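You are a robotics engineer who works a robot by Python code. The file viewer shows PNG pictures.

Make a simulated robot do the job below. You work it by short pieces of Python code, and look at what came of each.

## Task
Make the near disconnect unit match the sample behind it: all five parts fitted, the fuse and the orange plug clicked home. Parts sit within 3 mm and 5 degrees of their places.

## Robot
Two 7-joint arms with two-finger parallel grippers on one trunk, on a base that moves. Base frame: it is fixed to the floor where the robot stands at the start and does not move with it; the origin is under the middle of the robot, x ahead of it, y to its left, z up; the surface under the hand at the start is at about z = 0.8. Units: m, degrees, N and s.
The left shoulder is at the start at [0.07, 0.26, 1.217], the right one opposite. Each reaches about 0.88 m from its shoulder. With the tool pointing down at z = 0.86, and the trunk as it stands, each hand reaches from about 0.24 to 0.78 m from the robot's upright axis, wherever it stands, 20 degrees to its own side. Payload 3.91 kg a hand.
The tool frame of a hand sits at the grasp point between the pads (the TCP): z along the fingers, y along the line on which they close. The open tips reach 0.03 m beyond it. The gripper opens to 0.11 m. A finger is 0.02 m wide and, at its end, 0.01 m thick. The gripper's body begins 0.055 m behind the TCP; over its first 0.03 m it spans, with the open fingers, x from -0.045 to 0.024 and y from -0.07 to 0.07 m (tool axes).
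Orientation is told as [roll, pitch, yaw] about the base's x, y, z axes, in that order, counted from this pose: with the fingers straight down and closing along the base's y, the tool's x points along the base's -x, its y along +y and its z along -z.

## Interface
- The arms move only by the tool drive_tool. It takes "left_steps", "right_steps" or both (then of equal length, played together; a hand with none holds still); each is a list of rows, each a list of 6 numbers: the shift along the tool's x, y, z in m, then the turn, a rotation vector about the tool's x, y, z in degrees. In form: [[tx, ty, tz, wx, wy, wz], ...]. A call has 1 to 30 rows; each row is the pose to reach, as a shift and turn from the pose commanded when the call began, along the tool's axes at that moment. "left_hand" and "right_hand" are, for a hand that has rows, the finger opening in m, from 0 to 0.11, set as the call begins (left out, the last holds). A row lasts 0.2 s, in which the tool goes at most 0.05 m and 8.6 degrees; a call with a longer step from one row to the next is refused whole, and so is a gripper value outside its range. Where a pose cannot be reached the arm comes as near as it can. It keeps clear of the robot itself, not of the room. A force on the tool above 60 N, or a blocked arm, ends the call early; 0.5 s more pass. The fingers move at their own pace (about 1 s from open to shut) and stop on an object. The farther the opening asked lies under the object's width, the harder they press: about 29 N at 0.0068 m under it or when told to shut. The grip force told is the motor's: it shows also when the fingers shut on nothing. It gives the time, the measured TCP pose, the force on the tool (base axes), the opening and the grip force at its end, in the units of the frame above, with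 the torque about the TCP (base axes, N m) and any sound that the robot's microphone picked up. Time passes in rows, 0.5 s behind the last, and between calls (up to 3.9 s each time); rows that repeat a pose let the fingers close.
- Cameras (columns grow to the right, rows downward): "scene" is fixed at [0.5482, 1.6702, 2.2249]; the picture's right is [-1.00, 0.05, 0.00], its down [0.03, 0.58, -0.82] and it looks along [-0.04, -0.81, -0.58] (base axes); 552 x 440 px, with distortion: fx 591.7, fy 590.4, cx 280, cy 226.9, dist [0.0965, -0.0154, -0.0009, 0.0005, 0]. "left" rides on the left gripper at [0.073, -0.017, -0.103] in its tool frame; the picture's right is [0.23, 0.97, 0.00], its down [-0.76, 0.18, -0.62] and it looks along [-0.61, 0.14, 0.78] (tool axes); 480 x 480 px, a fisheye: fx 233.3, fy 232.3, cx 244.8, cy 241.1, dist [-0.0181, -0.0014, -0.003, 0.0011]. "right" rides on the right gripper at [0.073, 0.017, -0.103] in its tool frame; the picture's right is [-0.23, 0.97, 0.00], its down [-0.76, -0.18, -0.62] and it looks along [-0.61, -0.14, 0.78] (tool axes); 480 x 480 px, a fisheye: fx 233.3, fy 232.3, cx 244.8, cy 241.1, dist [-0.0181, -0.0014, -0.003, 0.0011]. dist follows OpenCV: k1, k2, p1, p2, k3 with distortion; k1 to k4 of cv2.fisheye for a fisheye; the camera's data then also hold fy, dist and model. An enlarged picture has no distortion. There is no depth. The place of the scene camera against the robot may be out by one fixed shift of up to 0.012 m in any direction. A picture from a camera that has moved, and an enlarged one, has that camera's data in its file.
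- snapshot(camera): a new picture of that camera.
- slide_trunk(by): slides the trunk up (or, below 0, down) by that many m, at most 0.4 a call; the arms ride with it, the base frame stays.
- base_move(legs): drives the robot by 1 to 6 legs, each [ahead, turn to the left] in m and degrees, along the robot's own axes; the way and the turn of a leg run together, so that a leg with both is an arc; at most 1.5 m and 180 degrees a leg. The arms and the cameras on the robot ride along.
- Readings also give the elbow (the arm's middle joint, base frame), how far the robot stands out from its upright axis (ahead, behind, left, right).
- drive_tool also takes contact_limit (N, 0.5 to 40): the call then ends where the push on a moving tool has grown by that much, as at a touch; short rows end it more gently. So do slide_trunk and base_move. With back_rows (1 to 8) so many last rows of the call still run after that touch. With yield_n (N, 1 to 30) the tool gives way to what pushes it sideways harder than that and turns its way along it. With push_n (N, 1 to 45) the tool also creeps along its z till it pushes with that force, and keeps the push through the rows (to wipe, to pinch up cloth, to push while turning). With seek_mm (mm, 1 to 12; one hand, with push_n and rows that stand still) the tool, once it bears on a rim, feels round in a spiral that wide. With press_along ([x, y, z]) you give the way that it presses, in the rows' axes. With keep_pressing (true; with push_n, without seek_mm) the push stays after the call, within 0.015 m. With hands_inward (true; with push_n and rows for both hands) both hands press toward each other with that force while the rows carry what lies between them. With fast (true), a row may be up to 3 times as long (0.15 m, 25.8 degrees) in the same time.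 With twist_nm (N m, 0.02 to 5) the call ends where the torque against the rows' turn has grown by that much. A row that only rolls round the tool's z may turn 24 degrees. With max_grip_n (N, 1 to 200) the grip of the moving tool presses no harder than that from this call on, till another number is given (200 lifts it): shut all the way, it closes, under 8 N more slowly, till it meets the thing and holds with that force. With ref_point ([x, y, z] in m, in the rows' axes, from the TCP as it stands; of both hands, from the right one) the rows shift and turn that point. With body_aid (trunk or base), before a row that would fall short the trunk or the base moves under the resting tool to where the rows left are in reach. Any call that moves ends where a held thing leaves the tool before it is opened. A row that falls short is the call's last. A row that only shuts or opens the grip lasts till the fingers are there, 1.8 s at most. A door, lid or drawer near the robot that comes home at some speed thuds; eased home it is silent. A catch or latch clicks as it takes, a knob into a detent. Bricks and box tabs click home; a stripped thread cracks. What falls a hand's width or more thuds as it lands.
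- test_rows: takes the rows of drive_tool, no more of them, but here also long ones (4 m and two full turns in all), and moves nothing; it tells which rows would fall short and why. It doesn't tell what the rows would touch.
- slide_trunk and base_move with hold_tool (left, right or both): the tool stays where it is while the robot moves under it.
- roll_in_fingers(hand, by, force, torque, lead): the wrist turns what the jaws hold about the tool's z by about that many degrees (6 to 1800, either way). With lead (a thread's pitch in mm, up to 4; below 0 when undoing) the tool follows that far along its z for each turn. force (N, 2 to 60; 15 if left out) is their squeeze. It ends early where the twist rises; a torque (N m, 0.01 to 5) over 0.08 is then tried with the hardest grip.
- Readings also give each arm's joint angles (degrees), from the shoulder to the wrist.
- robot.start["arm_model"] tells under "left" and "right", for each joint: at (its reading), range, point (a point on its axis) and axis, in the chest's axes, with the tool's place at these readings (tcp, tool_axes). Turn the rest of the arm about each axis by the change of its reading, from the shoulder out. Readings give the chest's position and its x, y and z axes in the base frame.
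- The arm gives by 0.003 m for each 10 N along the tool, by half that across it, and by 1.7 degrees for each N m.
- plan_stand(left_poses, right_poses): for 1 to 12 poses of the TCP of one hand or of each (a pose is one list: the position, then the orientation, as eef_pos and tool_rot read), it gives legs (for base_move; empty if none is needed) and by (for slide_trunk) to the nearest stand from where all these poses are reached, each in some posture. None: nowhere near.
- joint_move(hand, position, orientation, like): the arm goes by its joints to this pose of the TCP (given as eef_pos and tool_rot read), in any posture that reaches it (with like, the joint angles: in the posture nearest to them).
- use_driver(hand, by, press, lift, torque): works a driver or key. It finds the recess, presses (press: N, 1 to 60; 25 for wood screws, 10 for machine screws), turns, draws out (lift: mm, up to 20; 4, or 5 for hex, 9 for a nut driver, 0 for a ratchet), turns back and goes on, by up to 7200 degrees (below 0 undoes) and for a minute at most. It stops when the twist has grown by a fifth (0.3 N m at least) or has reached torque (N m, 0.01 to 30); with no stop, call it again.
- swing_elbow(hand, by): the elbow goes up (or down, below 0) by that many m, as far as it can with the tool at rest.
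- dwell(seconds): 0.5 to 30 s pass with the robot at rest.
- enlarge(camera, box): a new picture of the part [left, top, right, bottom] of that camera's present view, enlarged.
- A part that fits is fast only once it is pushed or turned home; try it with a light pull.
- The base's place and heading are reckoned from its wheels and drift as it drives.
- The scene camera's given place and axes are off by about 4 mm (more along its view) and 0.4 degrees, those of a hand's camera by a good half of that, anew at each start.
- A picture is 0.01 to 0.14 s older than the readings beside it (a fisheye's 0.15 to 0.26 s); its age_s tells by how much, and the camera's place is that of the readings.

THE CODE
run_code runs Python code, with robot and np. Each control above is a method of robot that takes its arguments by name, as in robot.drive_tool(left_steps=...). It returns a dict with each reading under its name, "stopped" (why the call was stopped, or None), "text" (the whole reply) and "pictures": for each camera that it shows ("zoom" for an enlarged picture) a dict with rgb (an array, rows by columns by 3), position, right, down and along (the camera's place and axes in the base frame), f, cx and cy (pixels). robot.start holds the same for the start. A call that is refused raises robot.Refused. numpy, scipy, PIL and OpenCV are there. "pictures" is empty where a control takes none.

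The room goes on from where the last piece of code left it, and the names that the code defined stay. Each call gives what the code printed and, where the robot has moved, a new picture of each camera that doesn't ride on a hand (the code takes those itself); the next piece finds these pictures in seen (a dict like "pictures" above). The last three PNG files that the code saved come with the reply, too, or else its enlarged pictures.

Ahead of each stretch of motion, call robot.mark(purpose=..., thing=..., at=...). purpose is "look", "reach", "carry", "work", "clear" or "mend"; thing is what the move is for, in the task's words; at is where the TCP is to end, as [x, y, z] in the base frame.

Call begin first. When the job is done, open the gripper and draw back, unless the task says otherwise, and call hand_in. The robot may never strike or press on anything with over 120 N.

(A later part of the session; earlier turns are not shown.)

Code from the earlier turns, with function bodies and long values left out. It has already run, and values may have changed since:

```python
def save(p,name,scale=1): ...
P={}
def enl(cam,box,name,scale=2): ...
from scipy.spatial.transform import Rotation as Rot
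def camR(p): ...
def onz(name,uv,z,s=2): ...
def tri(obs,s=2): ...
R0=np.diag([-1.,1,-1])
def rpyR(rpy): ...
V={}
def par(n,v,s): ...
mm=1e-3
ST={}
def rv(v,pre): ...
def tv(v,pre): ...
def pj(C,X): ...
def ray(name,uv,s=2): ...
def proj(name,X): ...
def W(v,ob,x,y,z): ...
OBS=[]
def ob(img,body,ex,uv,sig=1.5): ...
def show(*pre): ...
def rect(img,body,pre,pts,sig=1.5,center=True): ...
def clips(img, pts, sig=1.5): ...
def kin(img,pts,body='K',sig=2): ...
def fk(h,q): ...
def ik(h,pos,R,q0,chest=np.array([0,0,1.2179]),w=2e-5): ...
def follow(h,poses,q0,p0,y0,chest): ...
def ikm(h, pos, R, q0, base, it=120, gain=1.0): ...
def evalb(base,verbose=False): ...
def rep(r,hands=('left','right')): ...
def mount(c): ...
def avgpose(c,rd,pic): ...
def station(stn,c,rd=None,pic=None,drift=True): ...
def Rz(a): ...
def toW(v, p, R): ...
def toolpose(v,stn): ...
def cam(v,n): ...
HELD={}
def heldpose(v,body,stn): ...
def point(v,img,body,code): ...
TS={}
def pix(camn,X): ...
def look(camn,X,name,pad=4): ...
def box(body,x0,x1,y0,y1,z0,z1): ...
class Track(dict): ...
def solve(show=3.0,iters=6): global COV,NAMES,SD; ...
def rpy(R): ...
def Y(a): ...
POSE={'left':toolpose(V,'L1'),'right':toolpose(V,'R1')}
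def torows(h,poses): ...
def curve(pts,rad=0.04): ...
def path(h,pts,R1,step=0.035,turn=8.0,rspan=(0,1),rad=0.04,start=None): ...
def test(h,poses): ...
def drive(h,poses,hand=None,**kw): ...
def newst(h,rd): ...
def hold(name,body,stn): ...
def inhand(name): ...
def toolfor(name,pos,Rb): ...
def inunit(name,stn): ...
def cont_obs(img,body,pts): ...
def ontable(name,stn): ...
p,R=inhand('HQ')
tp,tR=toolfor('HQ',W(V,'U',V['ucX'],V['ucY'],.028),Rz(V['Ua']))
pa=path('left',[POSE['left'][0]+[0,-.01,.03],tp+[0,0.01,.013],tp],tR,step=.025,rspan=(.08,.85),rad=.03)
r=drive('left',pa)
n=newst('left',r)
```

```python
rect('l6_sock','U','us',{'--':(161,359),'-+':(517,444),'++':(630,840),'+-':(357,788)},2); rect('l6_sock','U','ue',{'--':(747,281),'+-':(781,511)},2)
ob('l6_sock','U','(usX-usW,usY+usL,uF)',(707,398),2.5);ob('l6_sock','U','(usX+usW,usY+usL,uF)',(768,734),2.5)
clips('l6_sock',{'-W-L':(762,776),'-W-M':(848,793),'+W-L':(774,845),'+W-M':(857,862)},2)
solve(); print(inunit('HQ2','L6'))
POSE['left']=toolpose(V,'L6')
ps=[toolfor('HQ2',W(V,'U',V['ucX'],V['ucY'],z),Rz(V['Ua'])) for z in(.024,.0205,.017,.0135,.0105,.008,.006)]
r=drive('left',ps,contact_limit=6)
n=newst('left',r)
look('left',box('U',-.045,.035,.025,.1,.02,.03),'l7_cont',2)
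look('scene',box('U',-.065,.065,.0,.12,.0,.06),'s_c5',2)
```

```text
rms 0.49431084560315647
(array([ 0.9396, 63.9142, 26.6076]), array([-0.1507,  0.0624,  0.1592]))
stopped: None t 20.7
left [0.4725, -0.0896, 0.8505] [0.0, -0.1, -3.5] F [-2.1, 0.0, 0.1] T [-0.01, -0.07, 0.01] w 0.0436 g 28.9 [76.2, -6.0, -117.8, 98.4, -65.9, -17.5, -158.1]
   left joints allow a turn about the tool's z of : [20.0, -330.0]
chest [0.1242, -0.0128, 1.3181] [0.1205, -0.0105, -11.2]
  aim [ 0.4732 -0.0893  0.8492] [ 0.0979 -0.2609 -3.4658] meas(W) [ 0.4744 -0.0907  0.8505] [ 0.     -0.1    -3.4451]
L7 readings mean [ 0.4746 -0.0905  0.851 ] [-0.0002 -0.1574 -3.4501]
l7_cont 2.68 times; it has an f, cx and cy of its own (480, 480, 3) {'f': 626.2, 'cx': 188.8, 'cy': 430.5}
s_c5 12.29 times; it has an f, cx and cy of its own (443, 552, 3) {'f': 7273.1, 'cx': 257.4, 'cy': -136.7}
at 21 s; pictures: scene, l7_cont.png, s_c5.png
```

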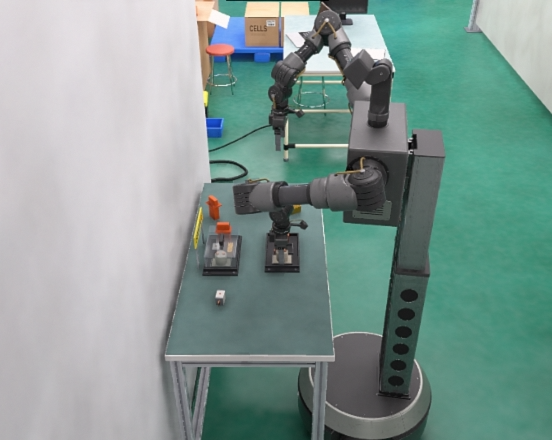

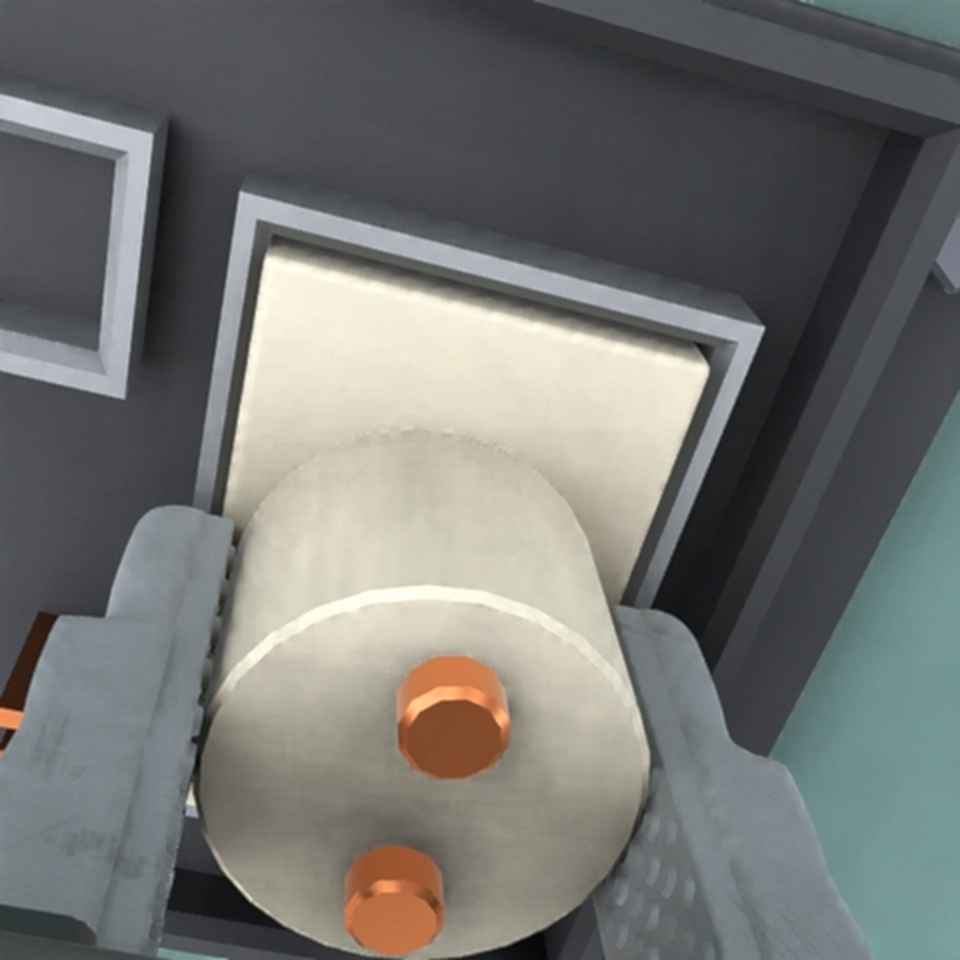

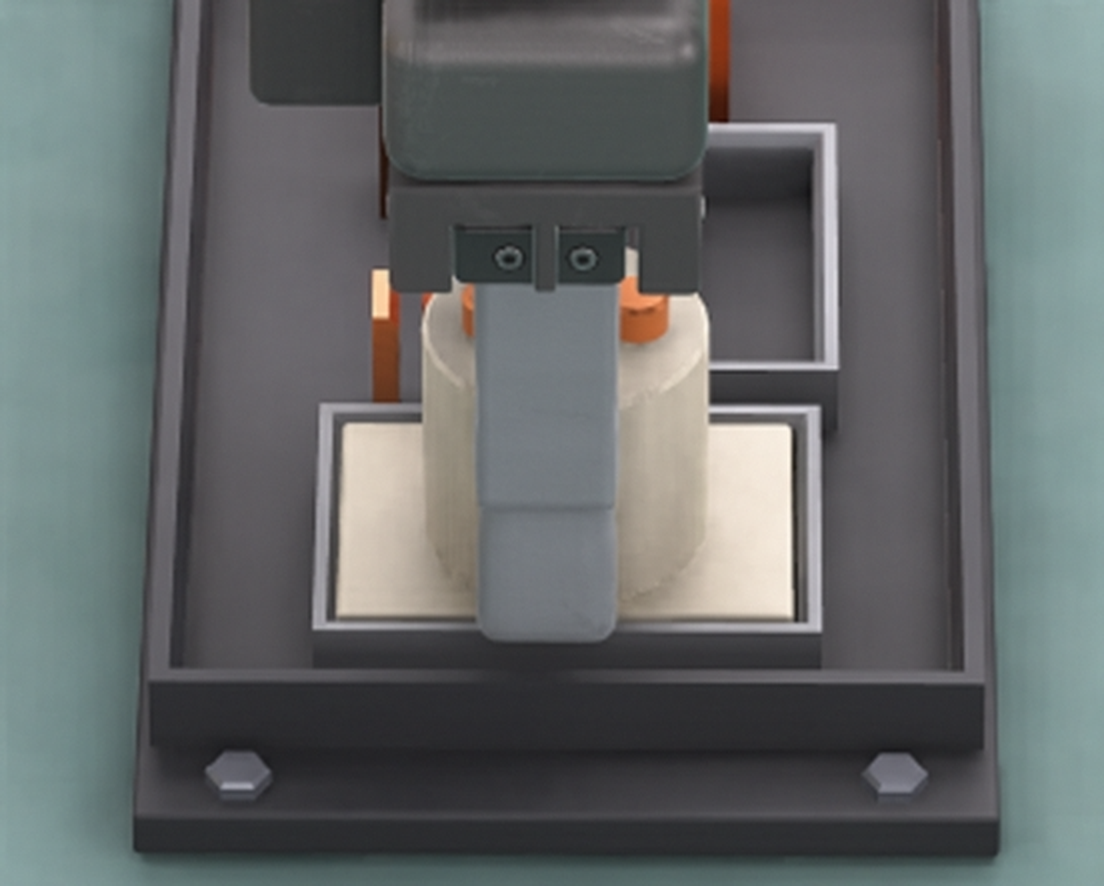

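```python
rect('l7_cont','U','uc',{'--':(240,191),'-+':(765,328)},2); rect('l7_cont','U','ue',{'-+':(155,134),'++':(125,399)},2)
solve(); print(inunit('HQ2','L7'))
p,R=POSE['left']
robot.mark(purpose='clear',thing='contactor',at=[float(x) for x in p+[0,0,.06]])
r=drive('left',[POSE['left']],hand=0.054)
gF=W(V,'F',0,0,.037)
robot.mark(purpose='reach',thing='fuse',at=[float(x) for x in gF])
pa=path('left',[p+[0,0,.075],gF+[-.01,-.01,.07],gF+[0,0,.045]],Y(V['Fa']+90),step=.03,rspan=(.13,.92),rad=.03)
test('left',pa+[(gF,Y(V['Fa']+90))])
r=drive('left',pa)
n=newst('left',r); save(P[n],n+'.png',2)
look('left',box('F',-.014,.014,-.036,.036,0,.035),'l8_fuse',8)
look('scene',box('U',-.065,.065,-.12,.12,.0,.06),'s_u1',2)
```

```text
rms 0.5024322598054769
(array([ 0.8626, 63.4145,  9.2117]), array([-0.0862,  0.0985,  0.0299]))
stopped: None t 21.5
left [0.4728, -0.0899, 0.8503] [0.0, -0.1, -3.5] F [-0.1, 0.2, -0.3] T [-0.05, 0.0, 0.03] w 0.0536 g 0.1 [76.1, -6.1, -117.8, 98.2, -65.9, -17.4, -158.2]
   left_mean force : [-0.16, 0.4, -0.07]
   right_mean force : [-0.03, 0.08, -0.16]
   left joints allow a turn about the tool's z of : [20.0, -330.0]
chest [0.1242, -0.0128, 1.3181] [0.1205, -0.0105, -11.2]
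  aim [ 0.4732 -0.0893  0.8492] [ 0.0979 -0.2609 -3.4658] meas(W) [ 0.4747 -0.0908  0.8503] [ 0.     -0.1    -3.4445]
16 every row is in reach
stopped: None t 24.9
left [0.6974, 0.1136, 0.8807] [-0.2, 0.2, 81.6] F [0.4, -0.1, -0.5] T [0.0, 0.01, 0.01] w 0.0536 g 0.0 [82.0, 26.5, -113.4, 84.8, -62.3, -4.9, -118.4]
   left joints allow a turn about the tool's z of : [60.0, -300.0]
chest [0.1242, -0.0125, 1.3181] [0.1205, -0.0105, -11.2]
  aim [0.6997 0.1147 0.8803] [ 0.     0.    81.719] meas(W) [0.6991 0.1129 0.8807] [-0.2     0.2    81.6555]
L8 readings mean [0.699  0.1126 0.8809] [-0.2542  0.1035 81.7298]
l8_fuse 3.54 times; it has an f, cx and cy of its own (480, 480, 3) {'f': 826.7, 'cx': 214.6, 'cy': 480.3}
s_u1 8.19 times; it has an f, cx and cy of its own (443, 552, 3) {'f': 4848.7, 'cx': 263.6, 'cy': 56.5}
at 25 s; pictures: scene, l8.png, l8_fuse.png, s_u1.png
```

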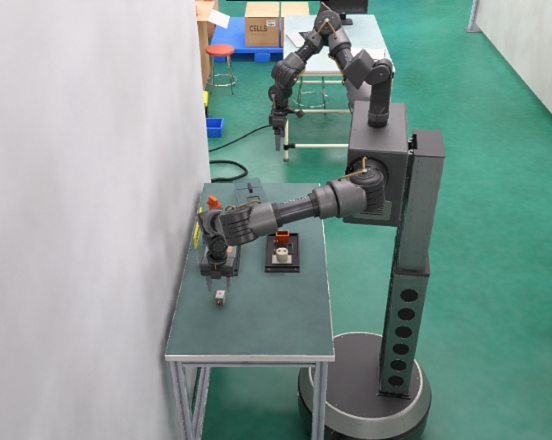

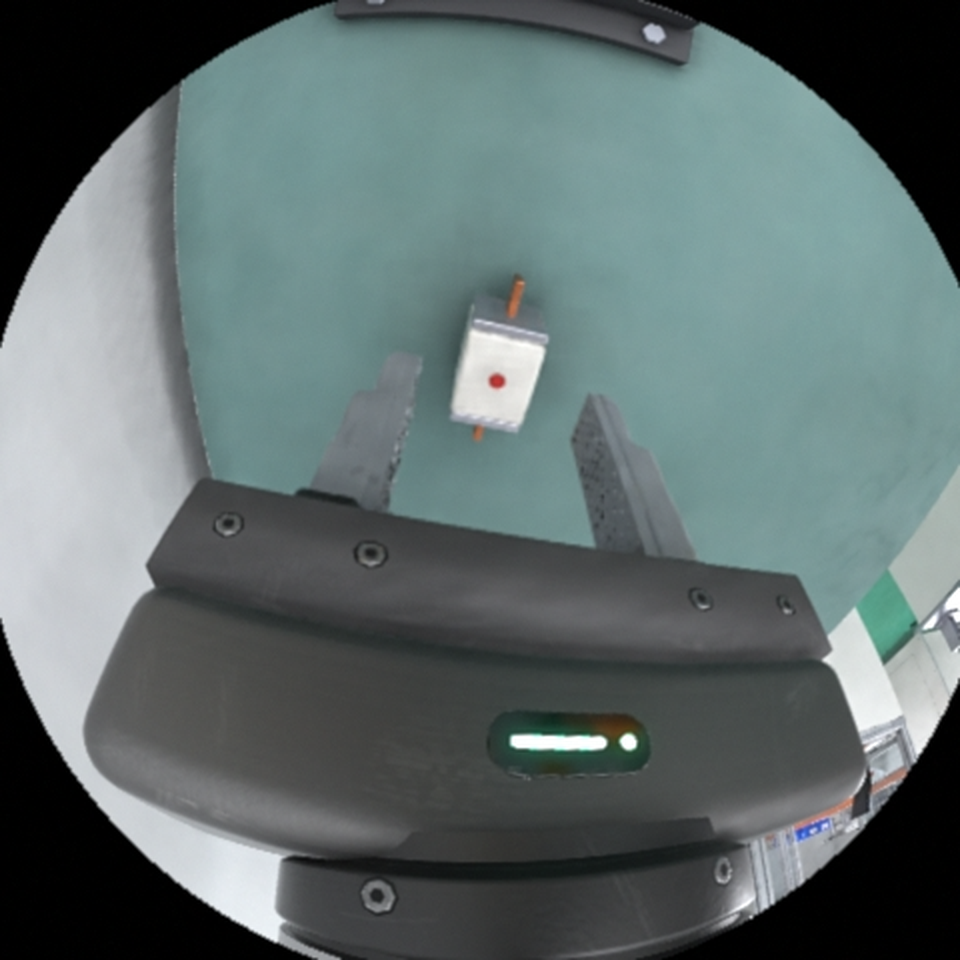

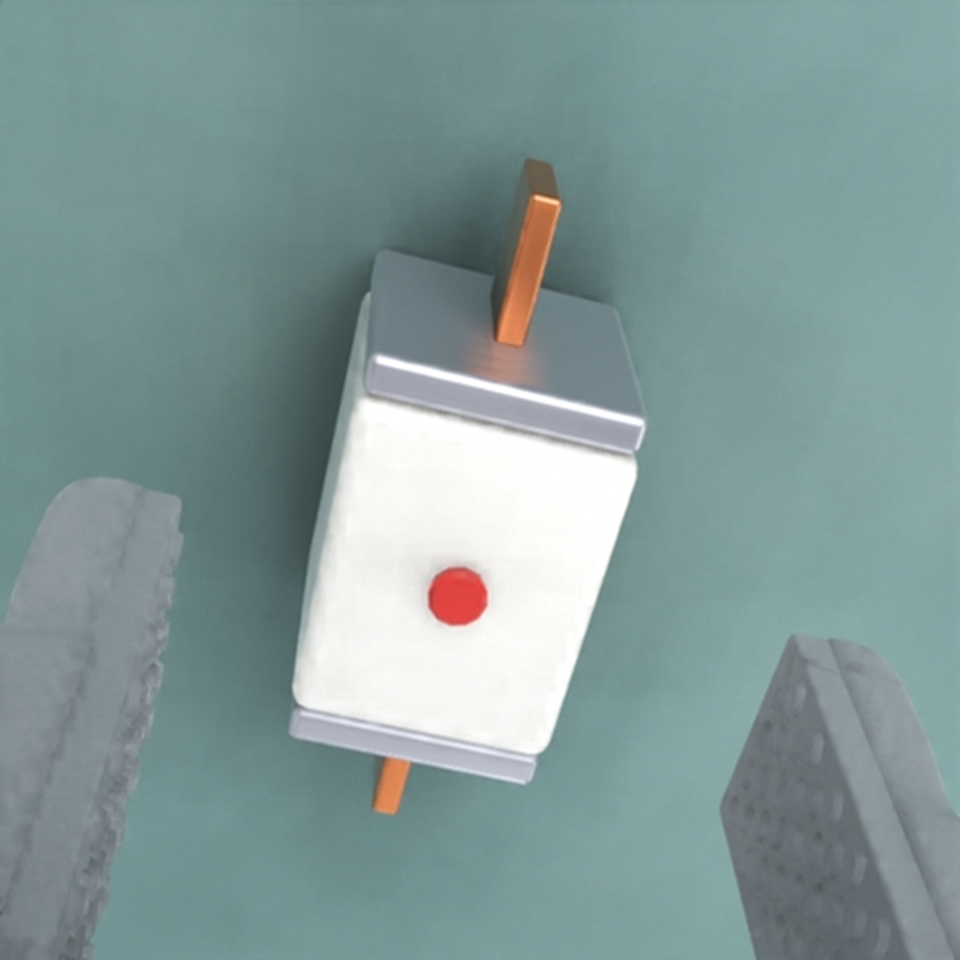

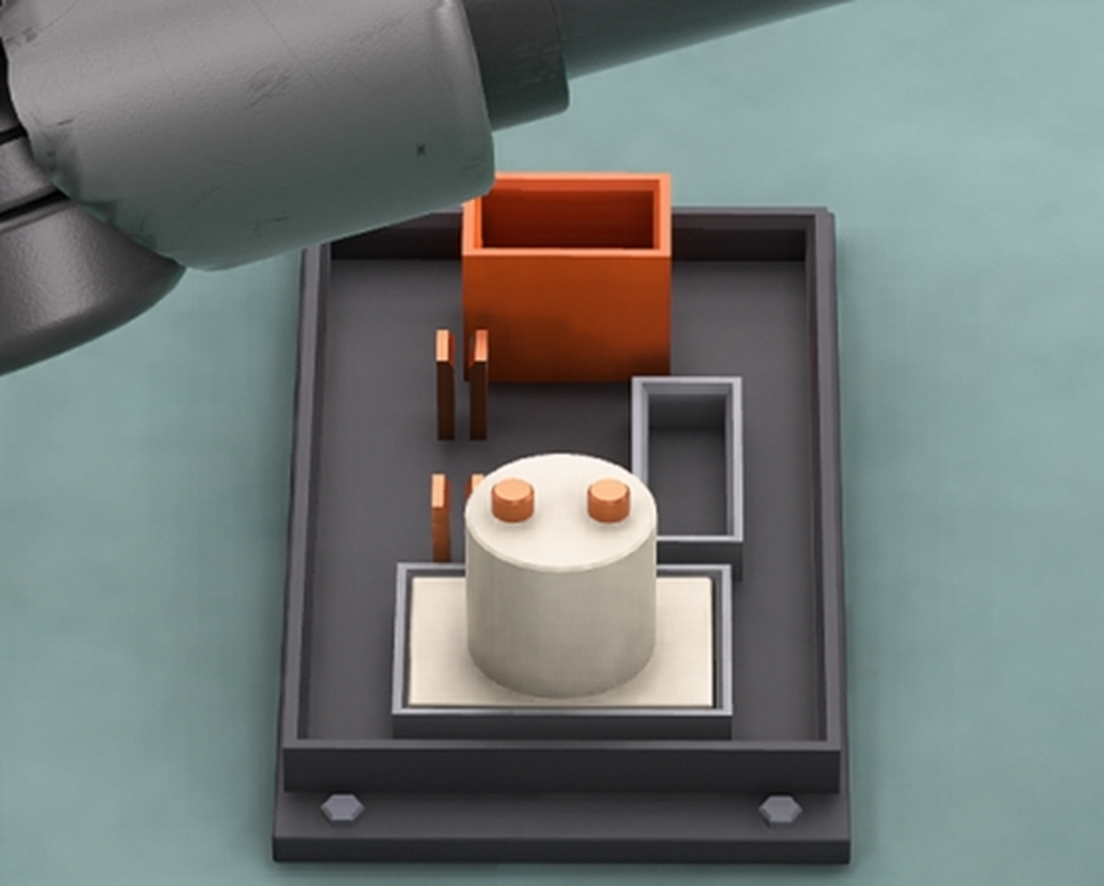

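```python
def fuse_obs(img,body,top,bl,dot,bot={},blb={}):
    rect(img,body,'fb',top,3,False); rect(img,body,'fl',bl,2,False)
    for k,uv in bot.items(): ob(img,body,f'({k[0]}fbW,{k[1]}fbL,0)',uv,3)
    for k,uv in blb.items(): ob(img,body,f'({k[0]}flW,{k[1]}flL,flB)',uv,2)
    if dot: ob(img,body,'(0,0,fD)',dot,2)
fuse_obs('l8_fuse','F',{'+-':(371,354),'--':(647,419),'++':(289,737),'-+':(530,785)},{'+-':(532,195),'--':(561,201),'++':(372,810),'-+':(395,815)},(458,599),{'+-':(378,248),'--':(616,305)},{'+-':(526,158),'--':(551,163)})
for ex,uv in(('(gW,-.0268,gZ)',(182,497)),('(gW,.0268,gZ)',(793,632)),('(-gW,.0268,gZ)',(719,805))): ob('l8_fuse','T',ex,uv,4)
rect('s_u1','U','us',{'--':(670,174),'-+':(672,256),'++':(463,254)})
solve(); show('F','f','D','t','Lt','Lr'); POSE['left']=toolpose(V,'L8'); print(POSE['left'][0],rpy(POSE['left'][1]))
print(proj('s_u1',[W(V,'U',s*V['cS'],V['ucY'],.008+V['cSH']) for s in(1,-1)]))
gF=W(V,'F',0,0,.037)
robot.mark(purpose='reach',thing='fuse',at=[float(x) for x in gF])
r=drive('left',path('left',[gF+[0,0,.015],gF],Y(V['Fa']+90),step=.02),hand=0.04)
r=drive('left',[POSE['left']]*2,hand=0.0)
n=newst('left',r)
look('left',box('F',-.014,.014,-.036,.036,0,.035),'l9_fuse',8)
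```

```text
rms 0.5047052949882921
Fx=699.85±0.70 Fy=114.77±0.64 Fa=-8.29±0.13
fbW=13.24±0.09 fbL=20.65±0.10 fbH=34.02±0.25 flW=1.36±0.06 flL=34.89±0.10 flH=23.15±0.23 flB=9.76±0.32 fD=36.48±0.29
Dx=1.85±0.56 Dy=-1.28±0.61 Da=0.06±0.05
tz=798.15±0.70
Ltx=-3.83±0.19 Lty=2.52±0.43 Ltz=1.29±0.55
Lrx=-0.24±0.07 Lry=0.15±0.06 Lrz=-0.12±0.05
[0.6991 0.1125 0.8812] [-0.2444  0.1031 81.7332]
[[515.2168 489.1785]
 [611.2847 489.5794]]
stopped: None t 26.1
left [0.6991, 0.1151, 0.8369] [0.4, 0.2, 81.7] F [-0.6, -0.6, -0.2] T [-0.01, 0.0, 0.05] w 0.0396 g 0.1 [77.4, 24.5, -114.9, 77.9, -58.4, -4.8, -122.6]
   left joints allow a turn about the tool's z of : [60.0, -310.0]
chest [0.1243, -0.0126, 1.318] [0.1205, -0.0105, -11.2]
  aim [0.6999 0.1148 0.8352] [ 0.      0.     81.7123] meas(W) [0.7008 0.1144 0.8369] [ 0.4     0.2    81.7554]
stopped: None t 27.1
left [0.6992, 0.1151, 0.837] [0.2, 0.3, 81.8] F [-0.4, 0.5, 0.9] T [-0.03, -0.03, 0.02] w 0.0276 g 29.4 [77.4, 24.5, -114.9, 77.9, -58.3, -4.8, -122.6]
   left_mean force : [-0.03, 0.21, 0.23]
   right_mean force : [0.14, -0.36, -0.12]
   left joints allow a turn about the tool's z of : [60.0, -310.0]
chest [0.1241, -0.0126, 1.318] [0.1205, -0.0105, -11.2]
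  aim [0.6999 0.1148 0.8352] [ 0.      0.     81.7123] meas(W) [0.7009 0.1144 0.837 ] [ 0.2     0.3    81.8554]
L9 readings mean [0.7006 0.1152 0.8372] [ 0.2771  0.1962 81.8291]
l9_fuse 2.96 times; it has an f, cx and cy of its own (480, 480, 3) {'f': 691.0, 'cx': 198.5, 'cy': 369.5}
at 27 s; pictures: scene, l9_fuse.png
```

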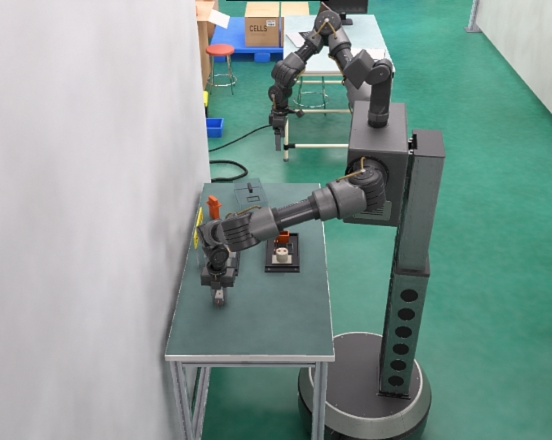

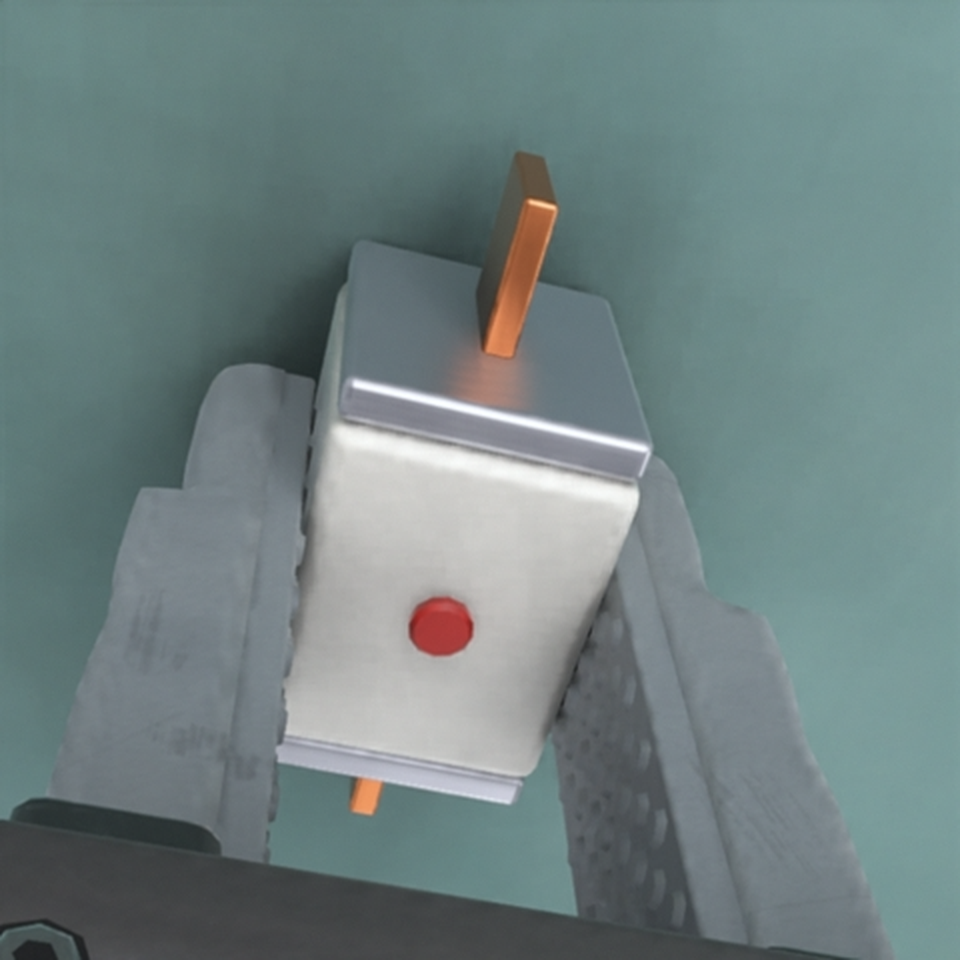

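```python
hold('HF','F','L9')
fuse_obs('l9_fuse','HF',{'+-':(345,379),'--':(654,446),'++':(276,761),'-+':(514,805)},{'+-':(525,199),'--':(558,206),'++':(348,811),'-+':(373,815)},(440,631),{'+-':(354,238),'--':(608,298)},{'+-':(516,151),'--':(544,156)})
ontable('HF','L9'); solve(); p,R=inhand('HF'); print(p,R)
tp,tR=toolfor('HF',W(V,'U',V['ufX'],V['ufY'],.038),Rz(V['Ua'])); print(tp,rpy(tR))
robot.mark(purpose='carry',thing='fuse',at=[float(x) for x in tp-[0,0,.03]])
p,R=POSE['left']
pre=[(p+[0,0,z],R) for z in(.002,.006,.013)]
pa=pre+path('left',[p+[0,0,.085],tp+[0,0,.047],tp],tR,step=.028,rspan=(.1,.85),rad=.035,start=pre[-1])
test('left',pa+[(tp-[0,0,.035],tR)])
```

```text
rms 0.5333165888529673
  out l9_fuse HF (+fbW,+fbL,fbH) [276. 761.] [-15.018   -2.2878]
[0.001  0.0002 0.0379] [[ 0.0013 -1.      0.0028]
 [-1.     -0.0013  0.0027]
 [-0.0027 -0.0028 -1.    ]]
[ 0.4933 -0.1583  0.8741] [ 0.1547  0.1615 86.7348]
22 every row is in reach
at 27 s; pictures: scene
```

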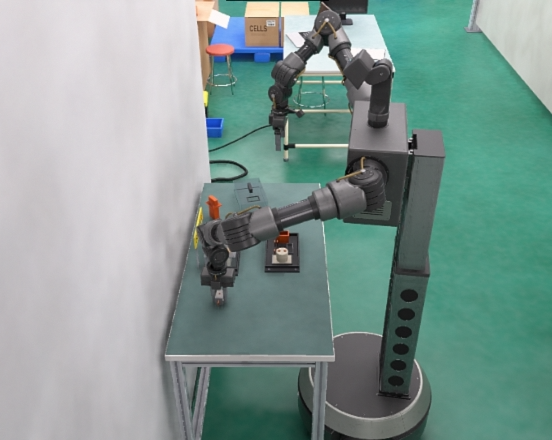

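```python
OBS[:]=[o for o in OBS if not(o[0]=='l9_fuse' and o[5]=='(+fbW,+fbL,fbH)')]
r=drive('left',pa)
n=newst('left',r); save(P[n],n+'.png',2)
look('left',box('U',0,.045,-.06,.025,.03,.06),'l10_fuse',2)
look('left',box('U',-.042,.025,-.085,-.03,.02,.045),'l10_sock',0)
```

```text
stopped: None t 31.8
left [0.4922, -0.1552, 0.873] [0.2, 0.2, 86.2] F [-0.8, 0.4, -0.7] T [0.03, 0.04, 0.0] w 0.0276 g 28.3 [77.6, -13.0, -113.3, 85.3, -68.3, -10.2, -73.7]
   left joints allow a turn about the tool's z of : [110.0, -250.0]
chest [0.1235, -0.0128, 1.3194] [0.1205, -0.0105, -11.2]
  aim [ 0.4933 -0.1583  0.8741] [ 0.1547  0.1615 86.7348] meas(W) [ 0.4942 -0.1561  0.873 ] [ 0.2     0.2    86.2539]
L10 readings mean [ 0.4938 -0.1558  0.8742] [ 0.2576  0.1689 86.2966]
l10_fuse 2.58 times; it has an f, cx and cy of its own (480, 480, 3) {'f': 602.0, 'cx': 164.3, 'cy': 450.3}
l10_sock 2.38 times; it has an f, cx and cy of its own (480, 480, 3) {'f': 555.1, 'cx': -33.9, 'cy': 616.9}
at 32 s; pictures: scene, l10.png, l10_fuse.png, l10_sock.png
```

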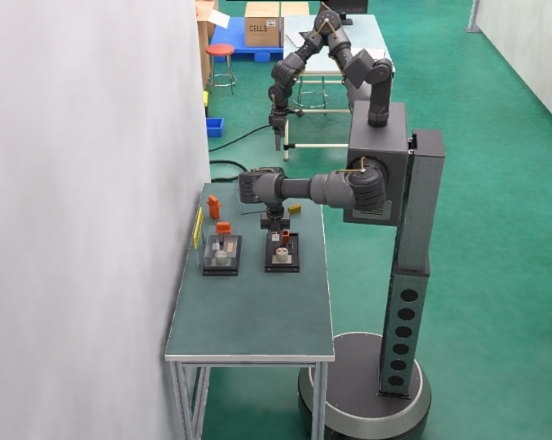

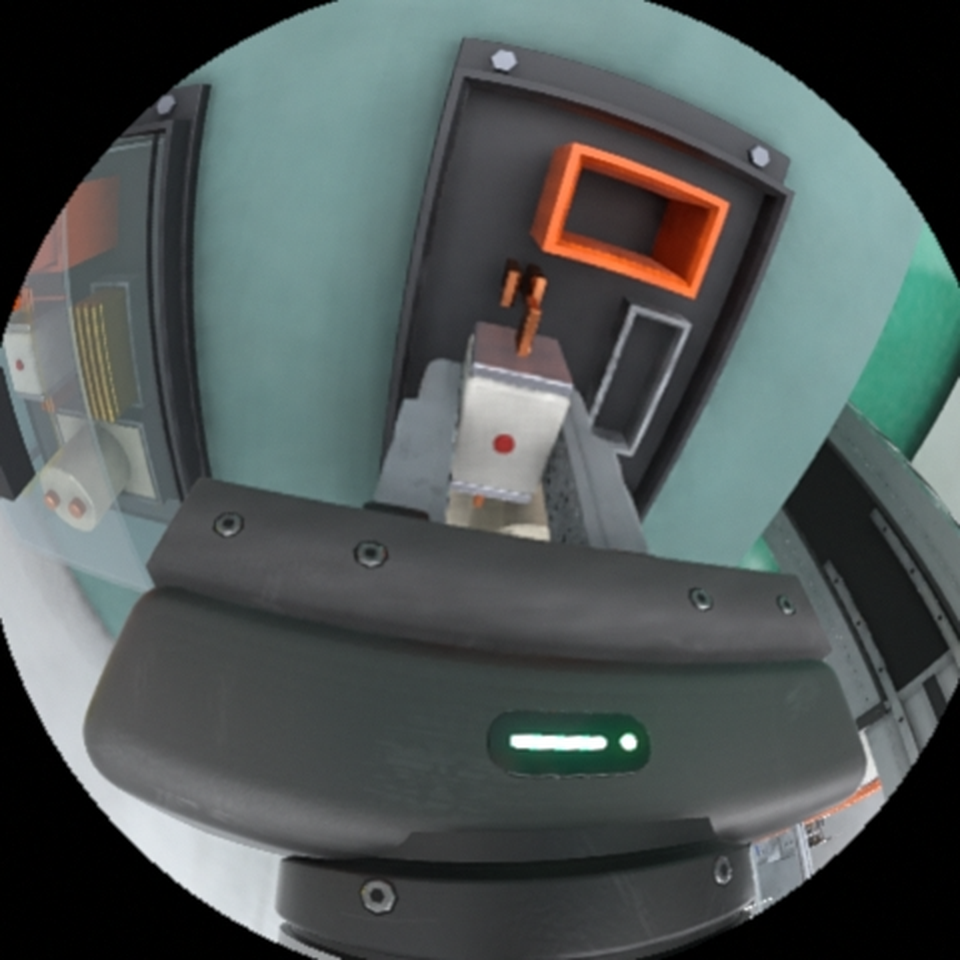

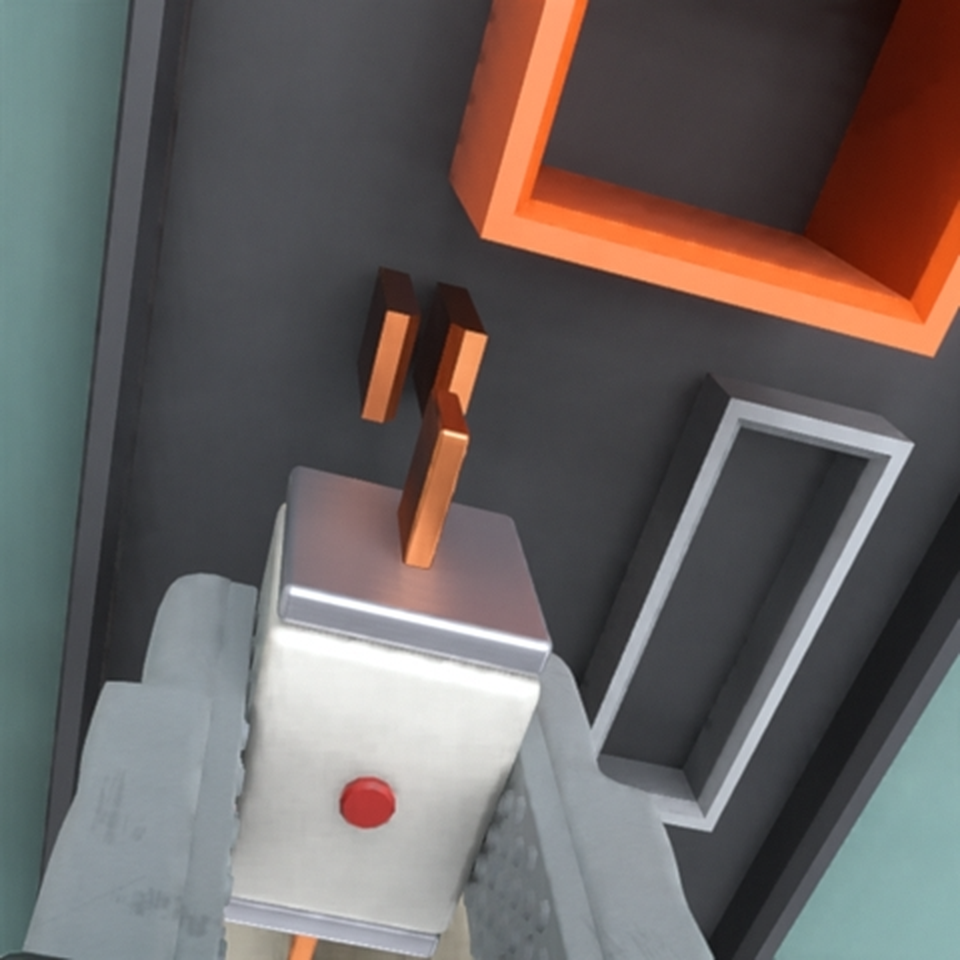

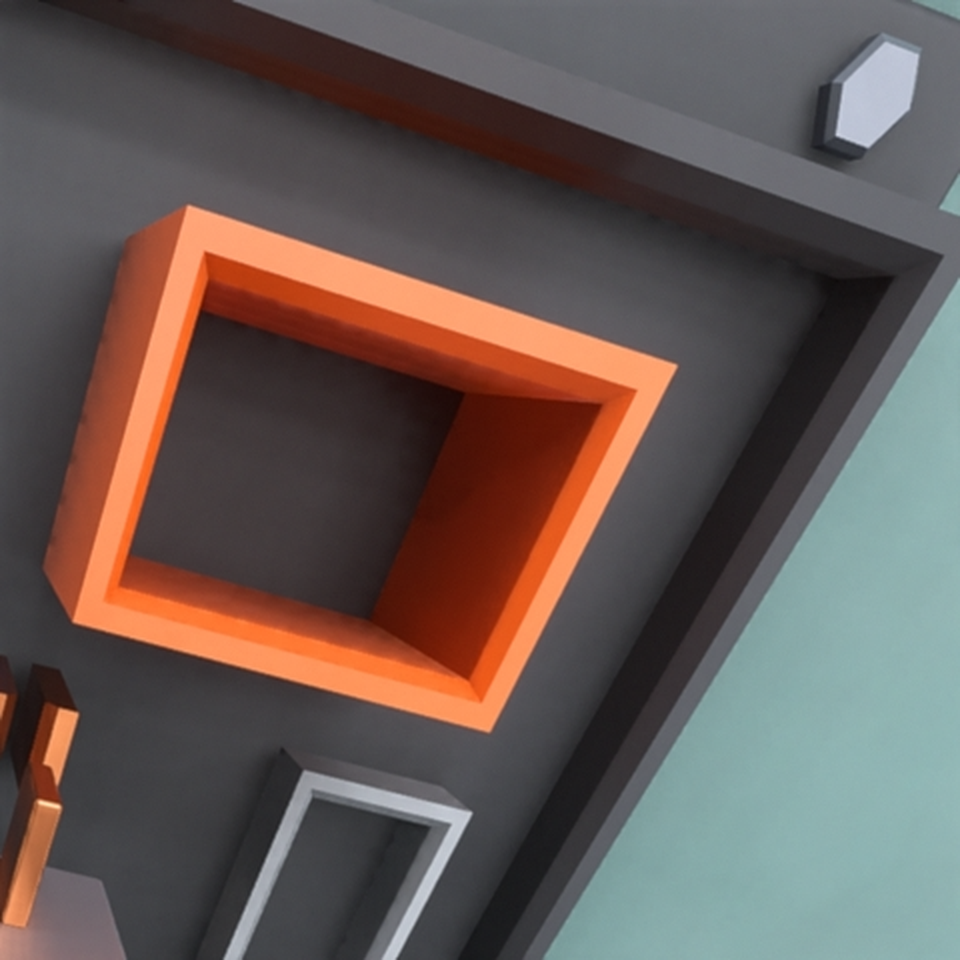

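```python
def rehold(new,old,st=1.0,sr=.7):
    HELD[new]=inhand(old)
    for a in 'xyz': par(new+'_t'+a,0,st*mm); par(new+'_r'+a,0,sr)
solve(); rehold('HF2','HF',.5,.4)
fuse_obs('l10_fuse','HF2',{'+-':(283,588),'--':(553,646),'-+':(432,959)},{'+-':(440,431),'--':(469,437)},(366,807),{'+-':(292,464),'--':(513,517)},{'+-':(433,389),'--':(457,393)})
rect('l10_fuse','U','us',{'++':(480,237),'-+':(933,357)},2); rect('l10_fuse','U','ue',{'+-':(731,398),'--':(914,444),'-+':(711,831)},2)
clips('l10_fuse',{'+W-L':(389,311),'+I-L':(410,316),'+W-M':(362,418),'+I-M':(383,422),'-I-L':(466,330),'-W-L':(487,336)},2)
rect('l10_sock','U','us',{'+-':(189,205),'--':(677,366),'-+':(490,732),'++':(74,622)},2); rect('l10_sock','U','ue',{'+-':(304,770),'--':(473,812)},2); rect('l10_sock','U','ub',{'--':(875,92)},3,False)
solve(); print(inunit('HF2','L10'),V['ufX'],V['ufY']); show('HF2'); print(toolpose(V,'L10')[0],rpy(toolpose(V,'L10')[1]))
look('scene',box('U',-.02,.06,-.05,.05,.01,.08),'s_f2',2)
```

```text
rms 0.5049299918447703
rms 0.5003595501707584
(array([25.2376, -2.1946, 39.6199]), array([-0.1209,  0.3674, -0.4306])) 0.02510961806433415 -0.0050542063967231815
HF2_tx=0.02±0.25 HF2_rx=-0.19±0.28 HF2_ty=0.07±0.21 HF2_ry=0.10±0.29 HF2_tz=-0.09±0.43 HF2_rz=-0.06±0.23
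[ 0.4938 -0.1554  0.8753] [ 0.2807  0.1858 86.3278]
s_f2 12.99 times; it has an f, cx and cy of its own (443, 552, 3) {'f': 7688.7, 'cx': 321.2, 'cy': 11.5}
at 32 s; pictures: s_f2.png
```

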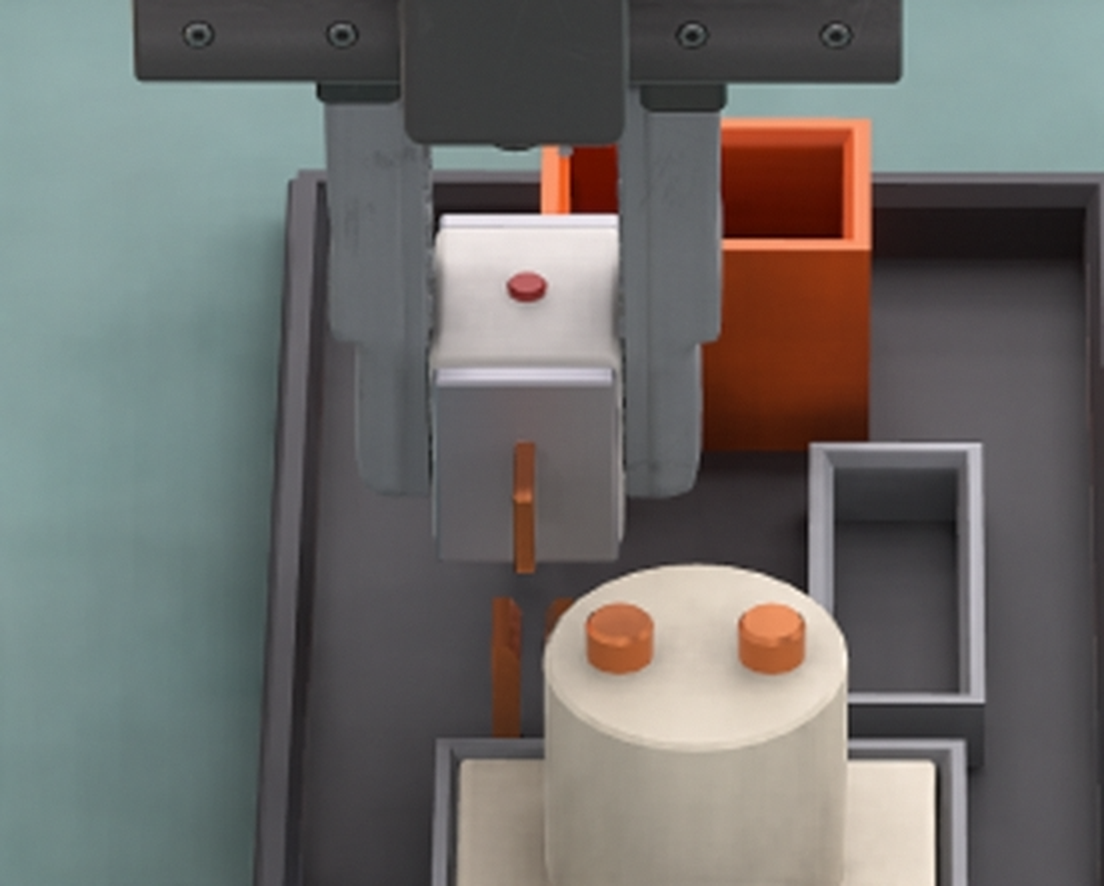

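```python
TS[('s_f2','HF2')]='L10'
fuse_obs('s_f2','HF2',{'+-':(440,214),'--':(618,215),'++':(436,381),'-+':(613,382)},{'++':(514,499),'-+':(534,499)},(527,284),{'++':(439,561),'-+':(617,561)},{'++':(516,572),'-+':(536,572)})
rect('s_f2','U','us',{'--':(870,119),'-+':(872,249)},2); rect('s_f2','U','ue',{'+-':(810,443),'--':(981,443),'-+':(985,702)},2); rect('s_f2','U','uc',{'+-':(437,739),'--':(965,741)},2)
solve(); print(inunit('HF2','L10'))
POSE['left']=toolpose(V,'L10')
ps=[toolfor('HF2',W(V,'U',V['ufX'],V['ufY']+dy,z),Rz(V['Ua'])) for dy,z in((.001,.038),(.0005,.035),(.0005,.0315),(.0005,.0275),(.0005,.0235))]
r=drive('left',ps,contact_limit=4)
n=newst('left',r)
look('left',box('U',-.005,.045,-.06,.025,.025,.055),'l11_fuse',2)
look('scene',box('U',-.02,.06,-.05,.05,.01,.08),'s_f3',2)
```

```text
rms 0.5080575517295541
(array([25.3432, -2.0571, 38.9672]), array([-0.3743,  0.4732, -0.6227]))
stopped: None t 33.3
left [0.4906, -0.1565, 0.8577] [-0.1, -0.3, 87.0] F [-0.9, -0.8, -1.9] T [-0.02, 0.02, 0.01] w 0.0276 g 29.4 [75.8, -14.1, -114.8, 82.3, -67.5, -11.0, -74.3]
   left joints allow a turn about the tool's z of : [110.0, -250.0]
chest [0.1236, -0.0127, 1.3194] [0.1205, -0.0105, -11.2]
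  aim [ 0.4931 -0.1581  0.8598] [-0.1624 -0.1685 86.931 ] meas(W) [ 0.4926 -0.1573  0.8577] [-0.1    -0.3    87.0565]
L11 readings mean [ 0.4923 -0.1577  0.8589] [-0.16   -0.309  87.1128]
l11_fuse 2.44 times; it has an f, cx and cy of its own (480, 480, 3) {'f': 568.7, 'cx': 154.2, 'cy': 417.5}
s_f3 12.99 times; it has an f, cx and cy of its own (443, 552, 3) {'f': 7688.7, 'cx': 321.2, 'cy': 11.5}
at 33 s; pictures: scene, l11_fuse.png, s_f3.png
```

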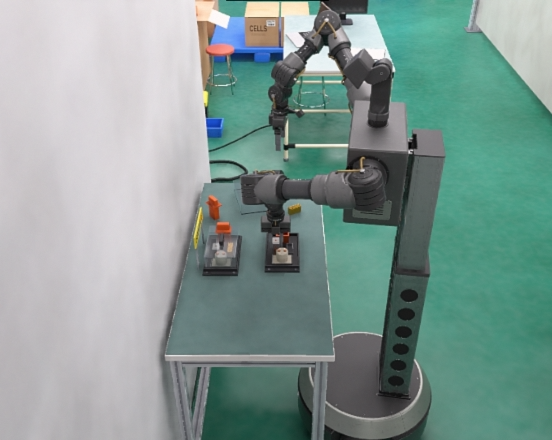

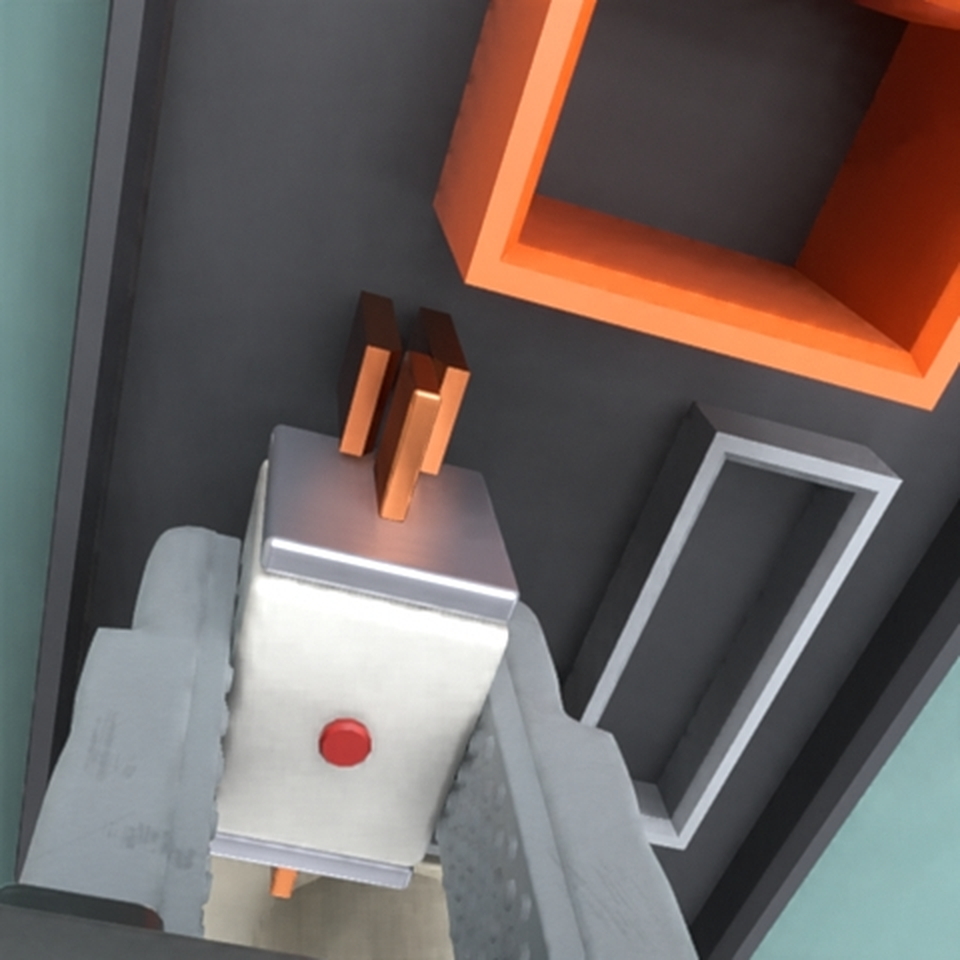

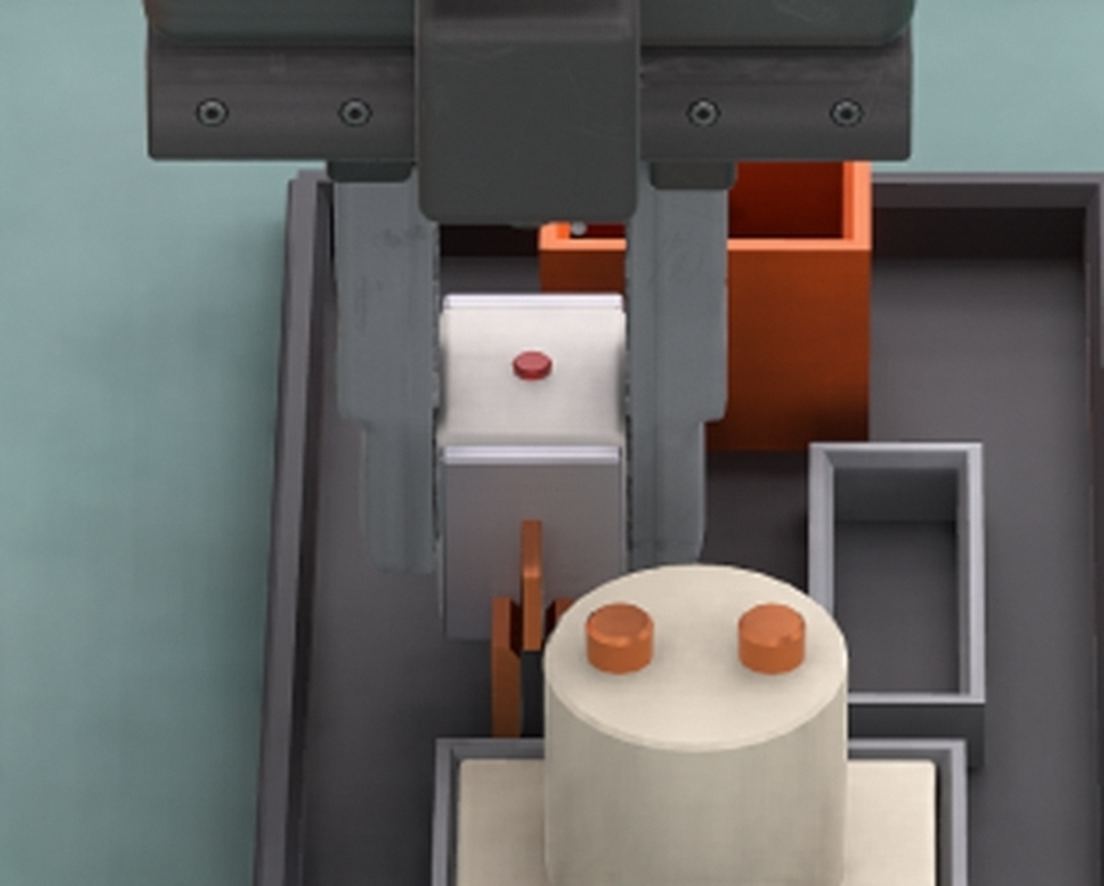

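```python
fuse_obs('l11_fuse','HF2',{'+-':(265,539),'--':(520,594),'-+':(406,891)},{'+-':(414,390),'--':(441,396),'++':(269,895),'-+':(290,898)},(344,746),{'+-':(274,423),'--':(483,472)})
rect('l11_fuse','U','us',{'++':(465,283),'-+':(931,409)},2); rect('l11_fuse','U','ue',{'+-':(717,432),'--':(902,480),'-+':(683,849)},2)
clips('l11_fuse',{'+W-L':(368,345),'+I-L':(390,350),'+W-M':(340,452),'+I-M':(361,457),'-I-L':(448,367),'-W-L':(470,373),'-W-M':(437,474)},2)
TS[('s_f3','HF2')]='L11'
fuse_obs('s_f3','HF2',{'+-':(444,295),'--':(622,294),'++':(443,461),'-+':(620,460)},{},(532,363),{'++':(446,639)},{'++':(523,650),'-+':(543,650)})
solve(); print(inunit('HF2','L11'))
POSE['left']=toolpose(V,'L11')
ps=[toolfor('HF2',W(V,'U',V['ufX'],V['ufY'],z),Rz(V['Ua'])) for z in np.r_[np.arange(.020,.0079,-.003),np.arange(.006,-.0021,-.002)]]
robot.mark(purpose='work',thing='fuse',at=[float(x) for x in toolfor('HF2',W(V,'U',V['ufX'],V['ufY'],.008),Rz(V['Ua']))[0]])
r=drive('left',ps,contact_limit=25); print(r['text'])
n=newst('left',r)
look('left',box('U',-.005,.045,-.06,.025,.025,.045),'l12_fuse',2)
look('scene',box('U',-.02,.06,-.05,.05,.01,.08),'s_f4',2)
```

```text
rms 0.5097182789822083
(array([25.1184, -4.9732, 21.8931]), array([0.2396, 0.118 , 0.3511]))
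stopped: stopped in row 10 (left hand): the force on the tool changed by as much as was asked; the commanded pose now lies on the row's line, as far along as the tool got t 36.1
left [0.4903, -0.1571, 0.8434] [-0.2, 0.0, 86.9] F [-3.8, 1.8, 0.8] T [-0.05, 0.04, 0.05] w 0.0276 g 29.1 [74.3, -14.4, -115.9, 80.2, -66.0, -11.5, -76.1]
   left joints allow a turn about the tool's z of : [110.0, -260.0]
   heard : snap
   stopped in row 10 (left hand) : the force on the tool changed by as much as was asked; the commanded pose now lies on the row's line, as far along as the tool got
chest [0.122, -0.0117, 1.3197] [0.1205, -0.0105, -11.2]
  aim [ 0.4929 -0.1586  0.8344] [-0.2601 -0.0542 86.7847] meas(W) [ 0.4923 -0.1581  0.8434] [-0.2     0.     86.9609]
time: 36.1
left_eef_pos: [0.4903, -0.1571, 0.8434]
left_tool_rot: [-0.2, 0.0, 86.9]
left_ft_force: [-3.8, 1.8, 0.8]
left_wrist_torque: [-0.05, 0.04, 0.05]
left_grip_width: 0.0276
left_grasp_force: 29.1
left_joint angles: [74.3, -14.4, -115.9, 80.2, -66.0, -11.5, -76.1]
left_elbow: [0.5573, 0.0461, 1.2087]
right_eef_pos: [0.4549, -0.4856, 1.1354]
right_tool_rot: [0.1, -0.1, -11.4]
right_ft_force: [-0.3, -0.3, -0.6]
right_wrist_torque: [0.0, 0.0, 0.01]
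right_grip_width: 0.11
right_grasp_force: 0.0
right_joint angles: [-34.6, 136.0, 19.8, 124.8, -49.8, 17.0, 153.2]
right_elbow: [0.2715, -0.5703, 1.5335]
left joints allow a turn about the tool's z of: [110.0, -260.0]
trunk travel left (down, up): [-0.83, 0.11]
robot x, y, heading: [0.1205, -0.0105, -11.2]
stands out: [0.48, 0.284, 0.33, 0.598]
chest position: [0.122, -0.0117, 1.3197]
chest axes: [[0.9807, -0.1955, 0.0008], [0.1955, 0.9807, -0.0003], [-0.0008, 0.0004, 1.0]]
heard: snap
stopped in row 10 (left hand): the force on the tool changed by as much as was asked; the commanded pose now lies on the row's line, as far along as the tool got
L12 readings mean [ 0.4922 -0.158   0.8448] [-0.1483 -0.1019 86.9786]
l12_fuse 2.42 times; it has an f, cx and cy of its own (480, 480, 3) {'f': 564.4, 'cx': 151.9, 'cy': 404.5}
s_f4 12.99 times; it has an f, cx and cy of its own (443, 552, 3) {'f': 7688.7, 'cx': 321.2, 'cy': 11.5}
at 36 s; pictures: scene, l12_fuse.png, s_f4.png
```

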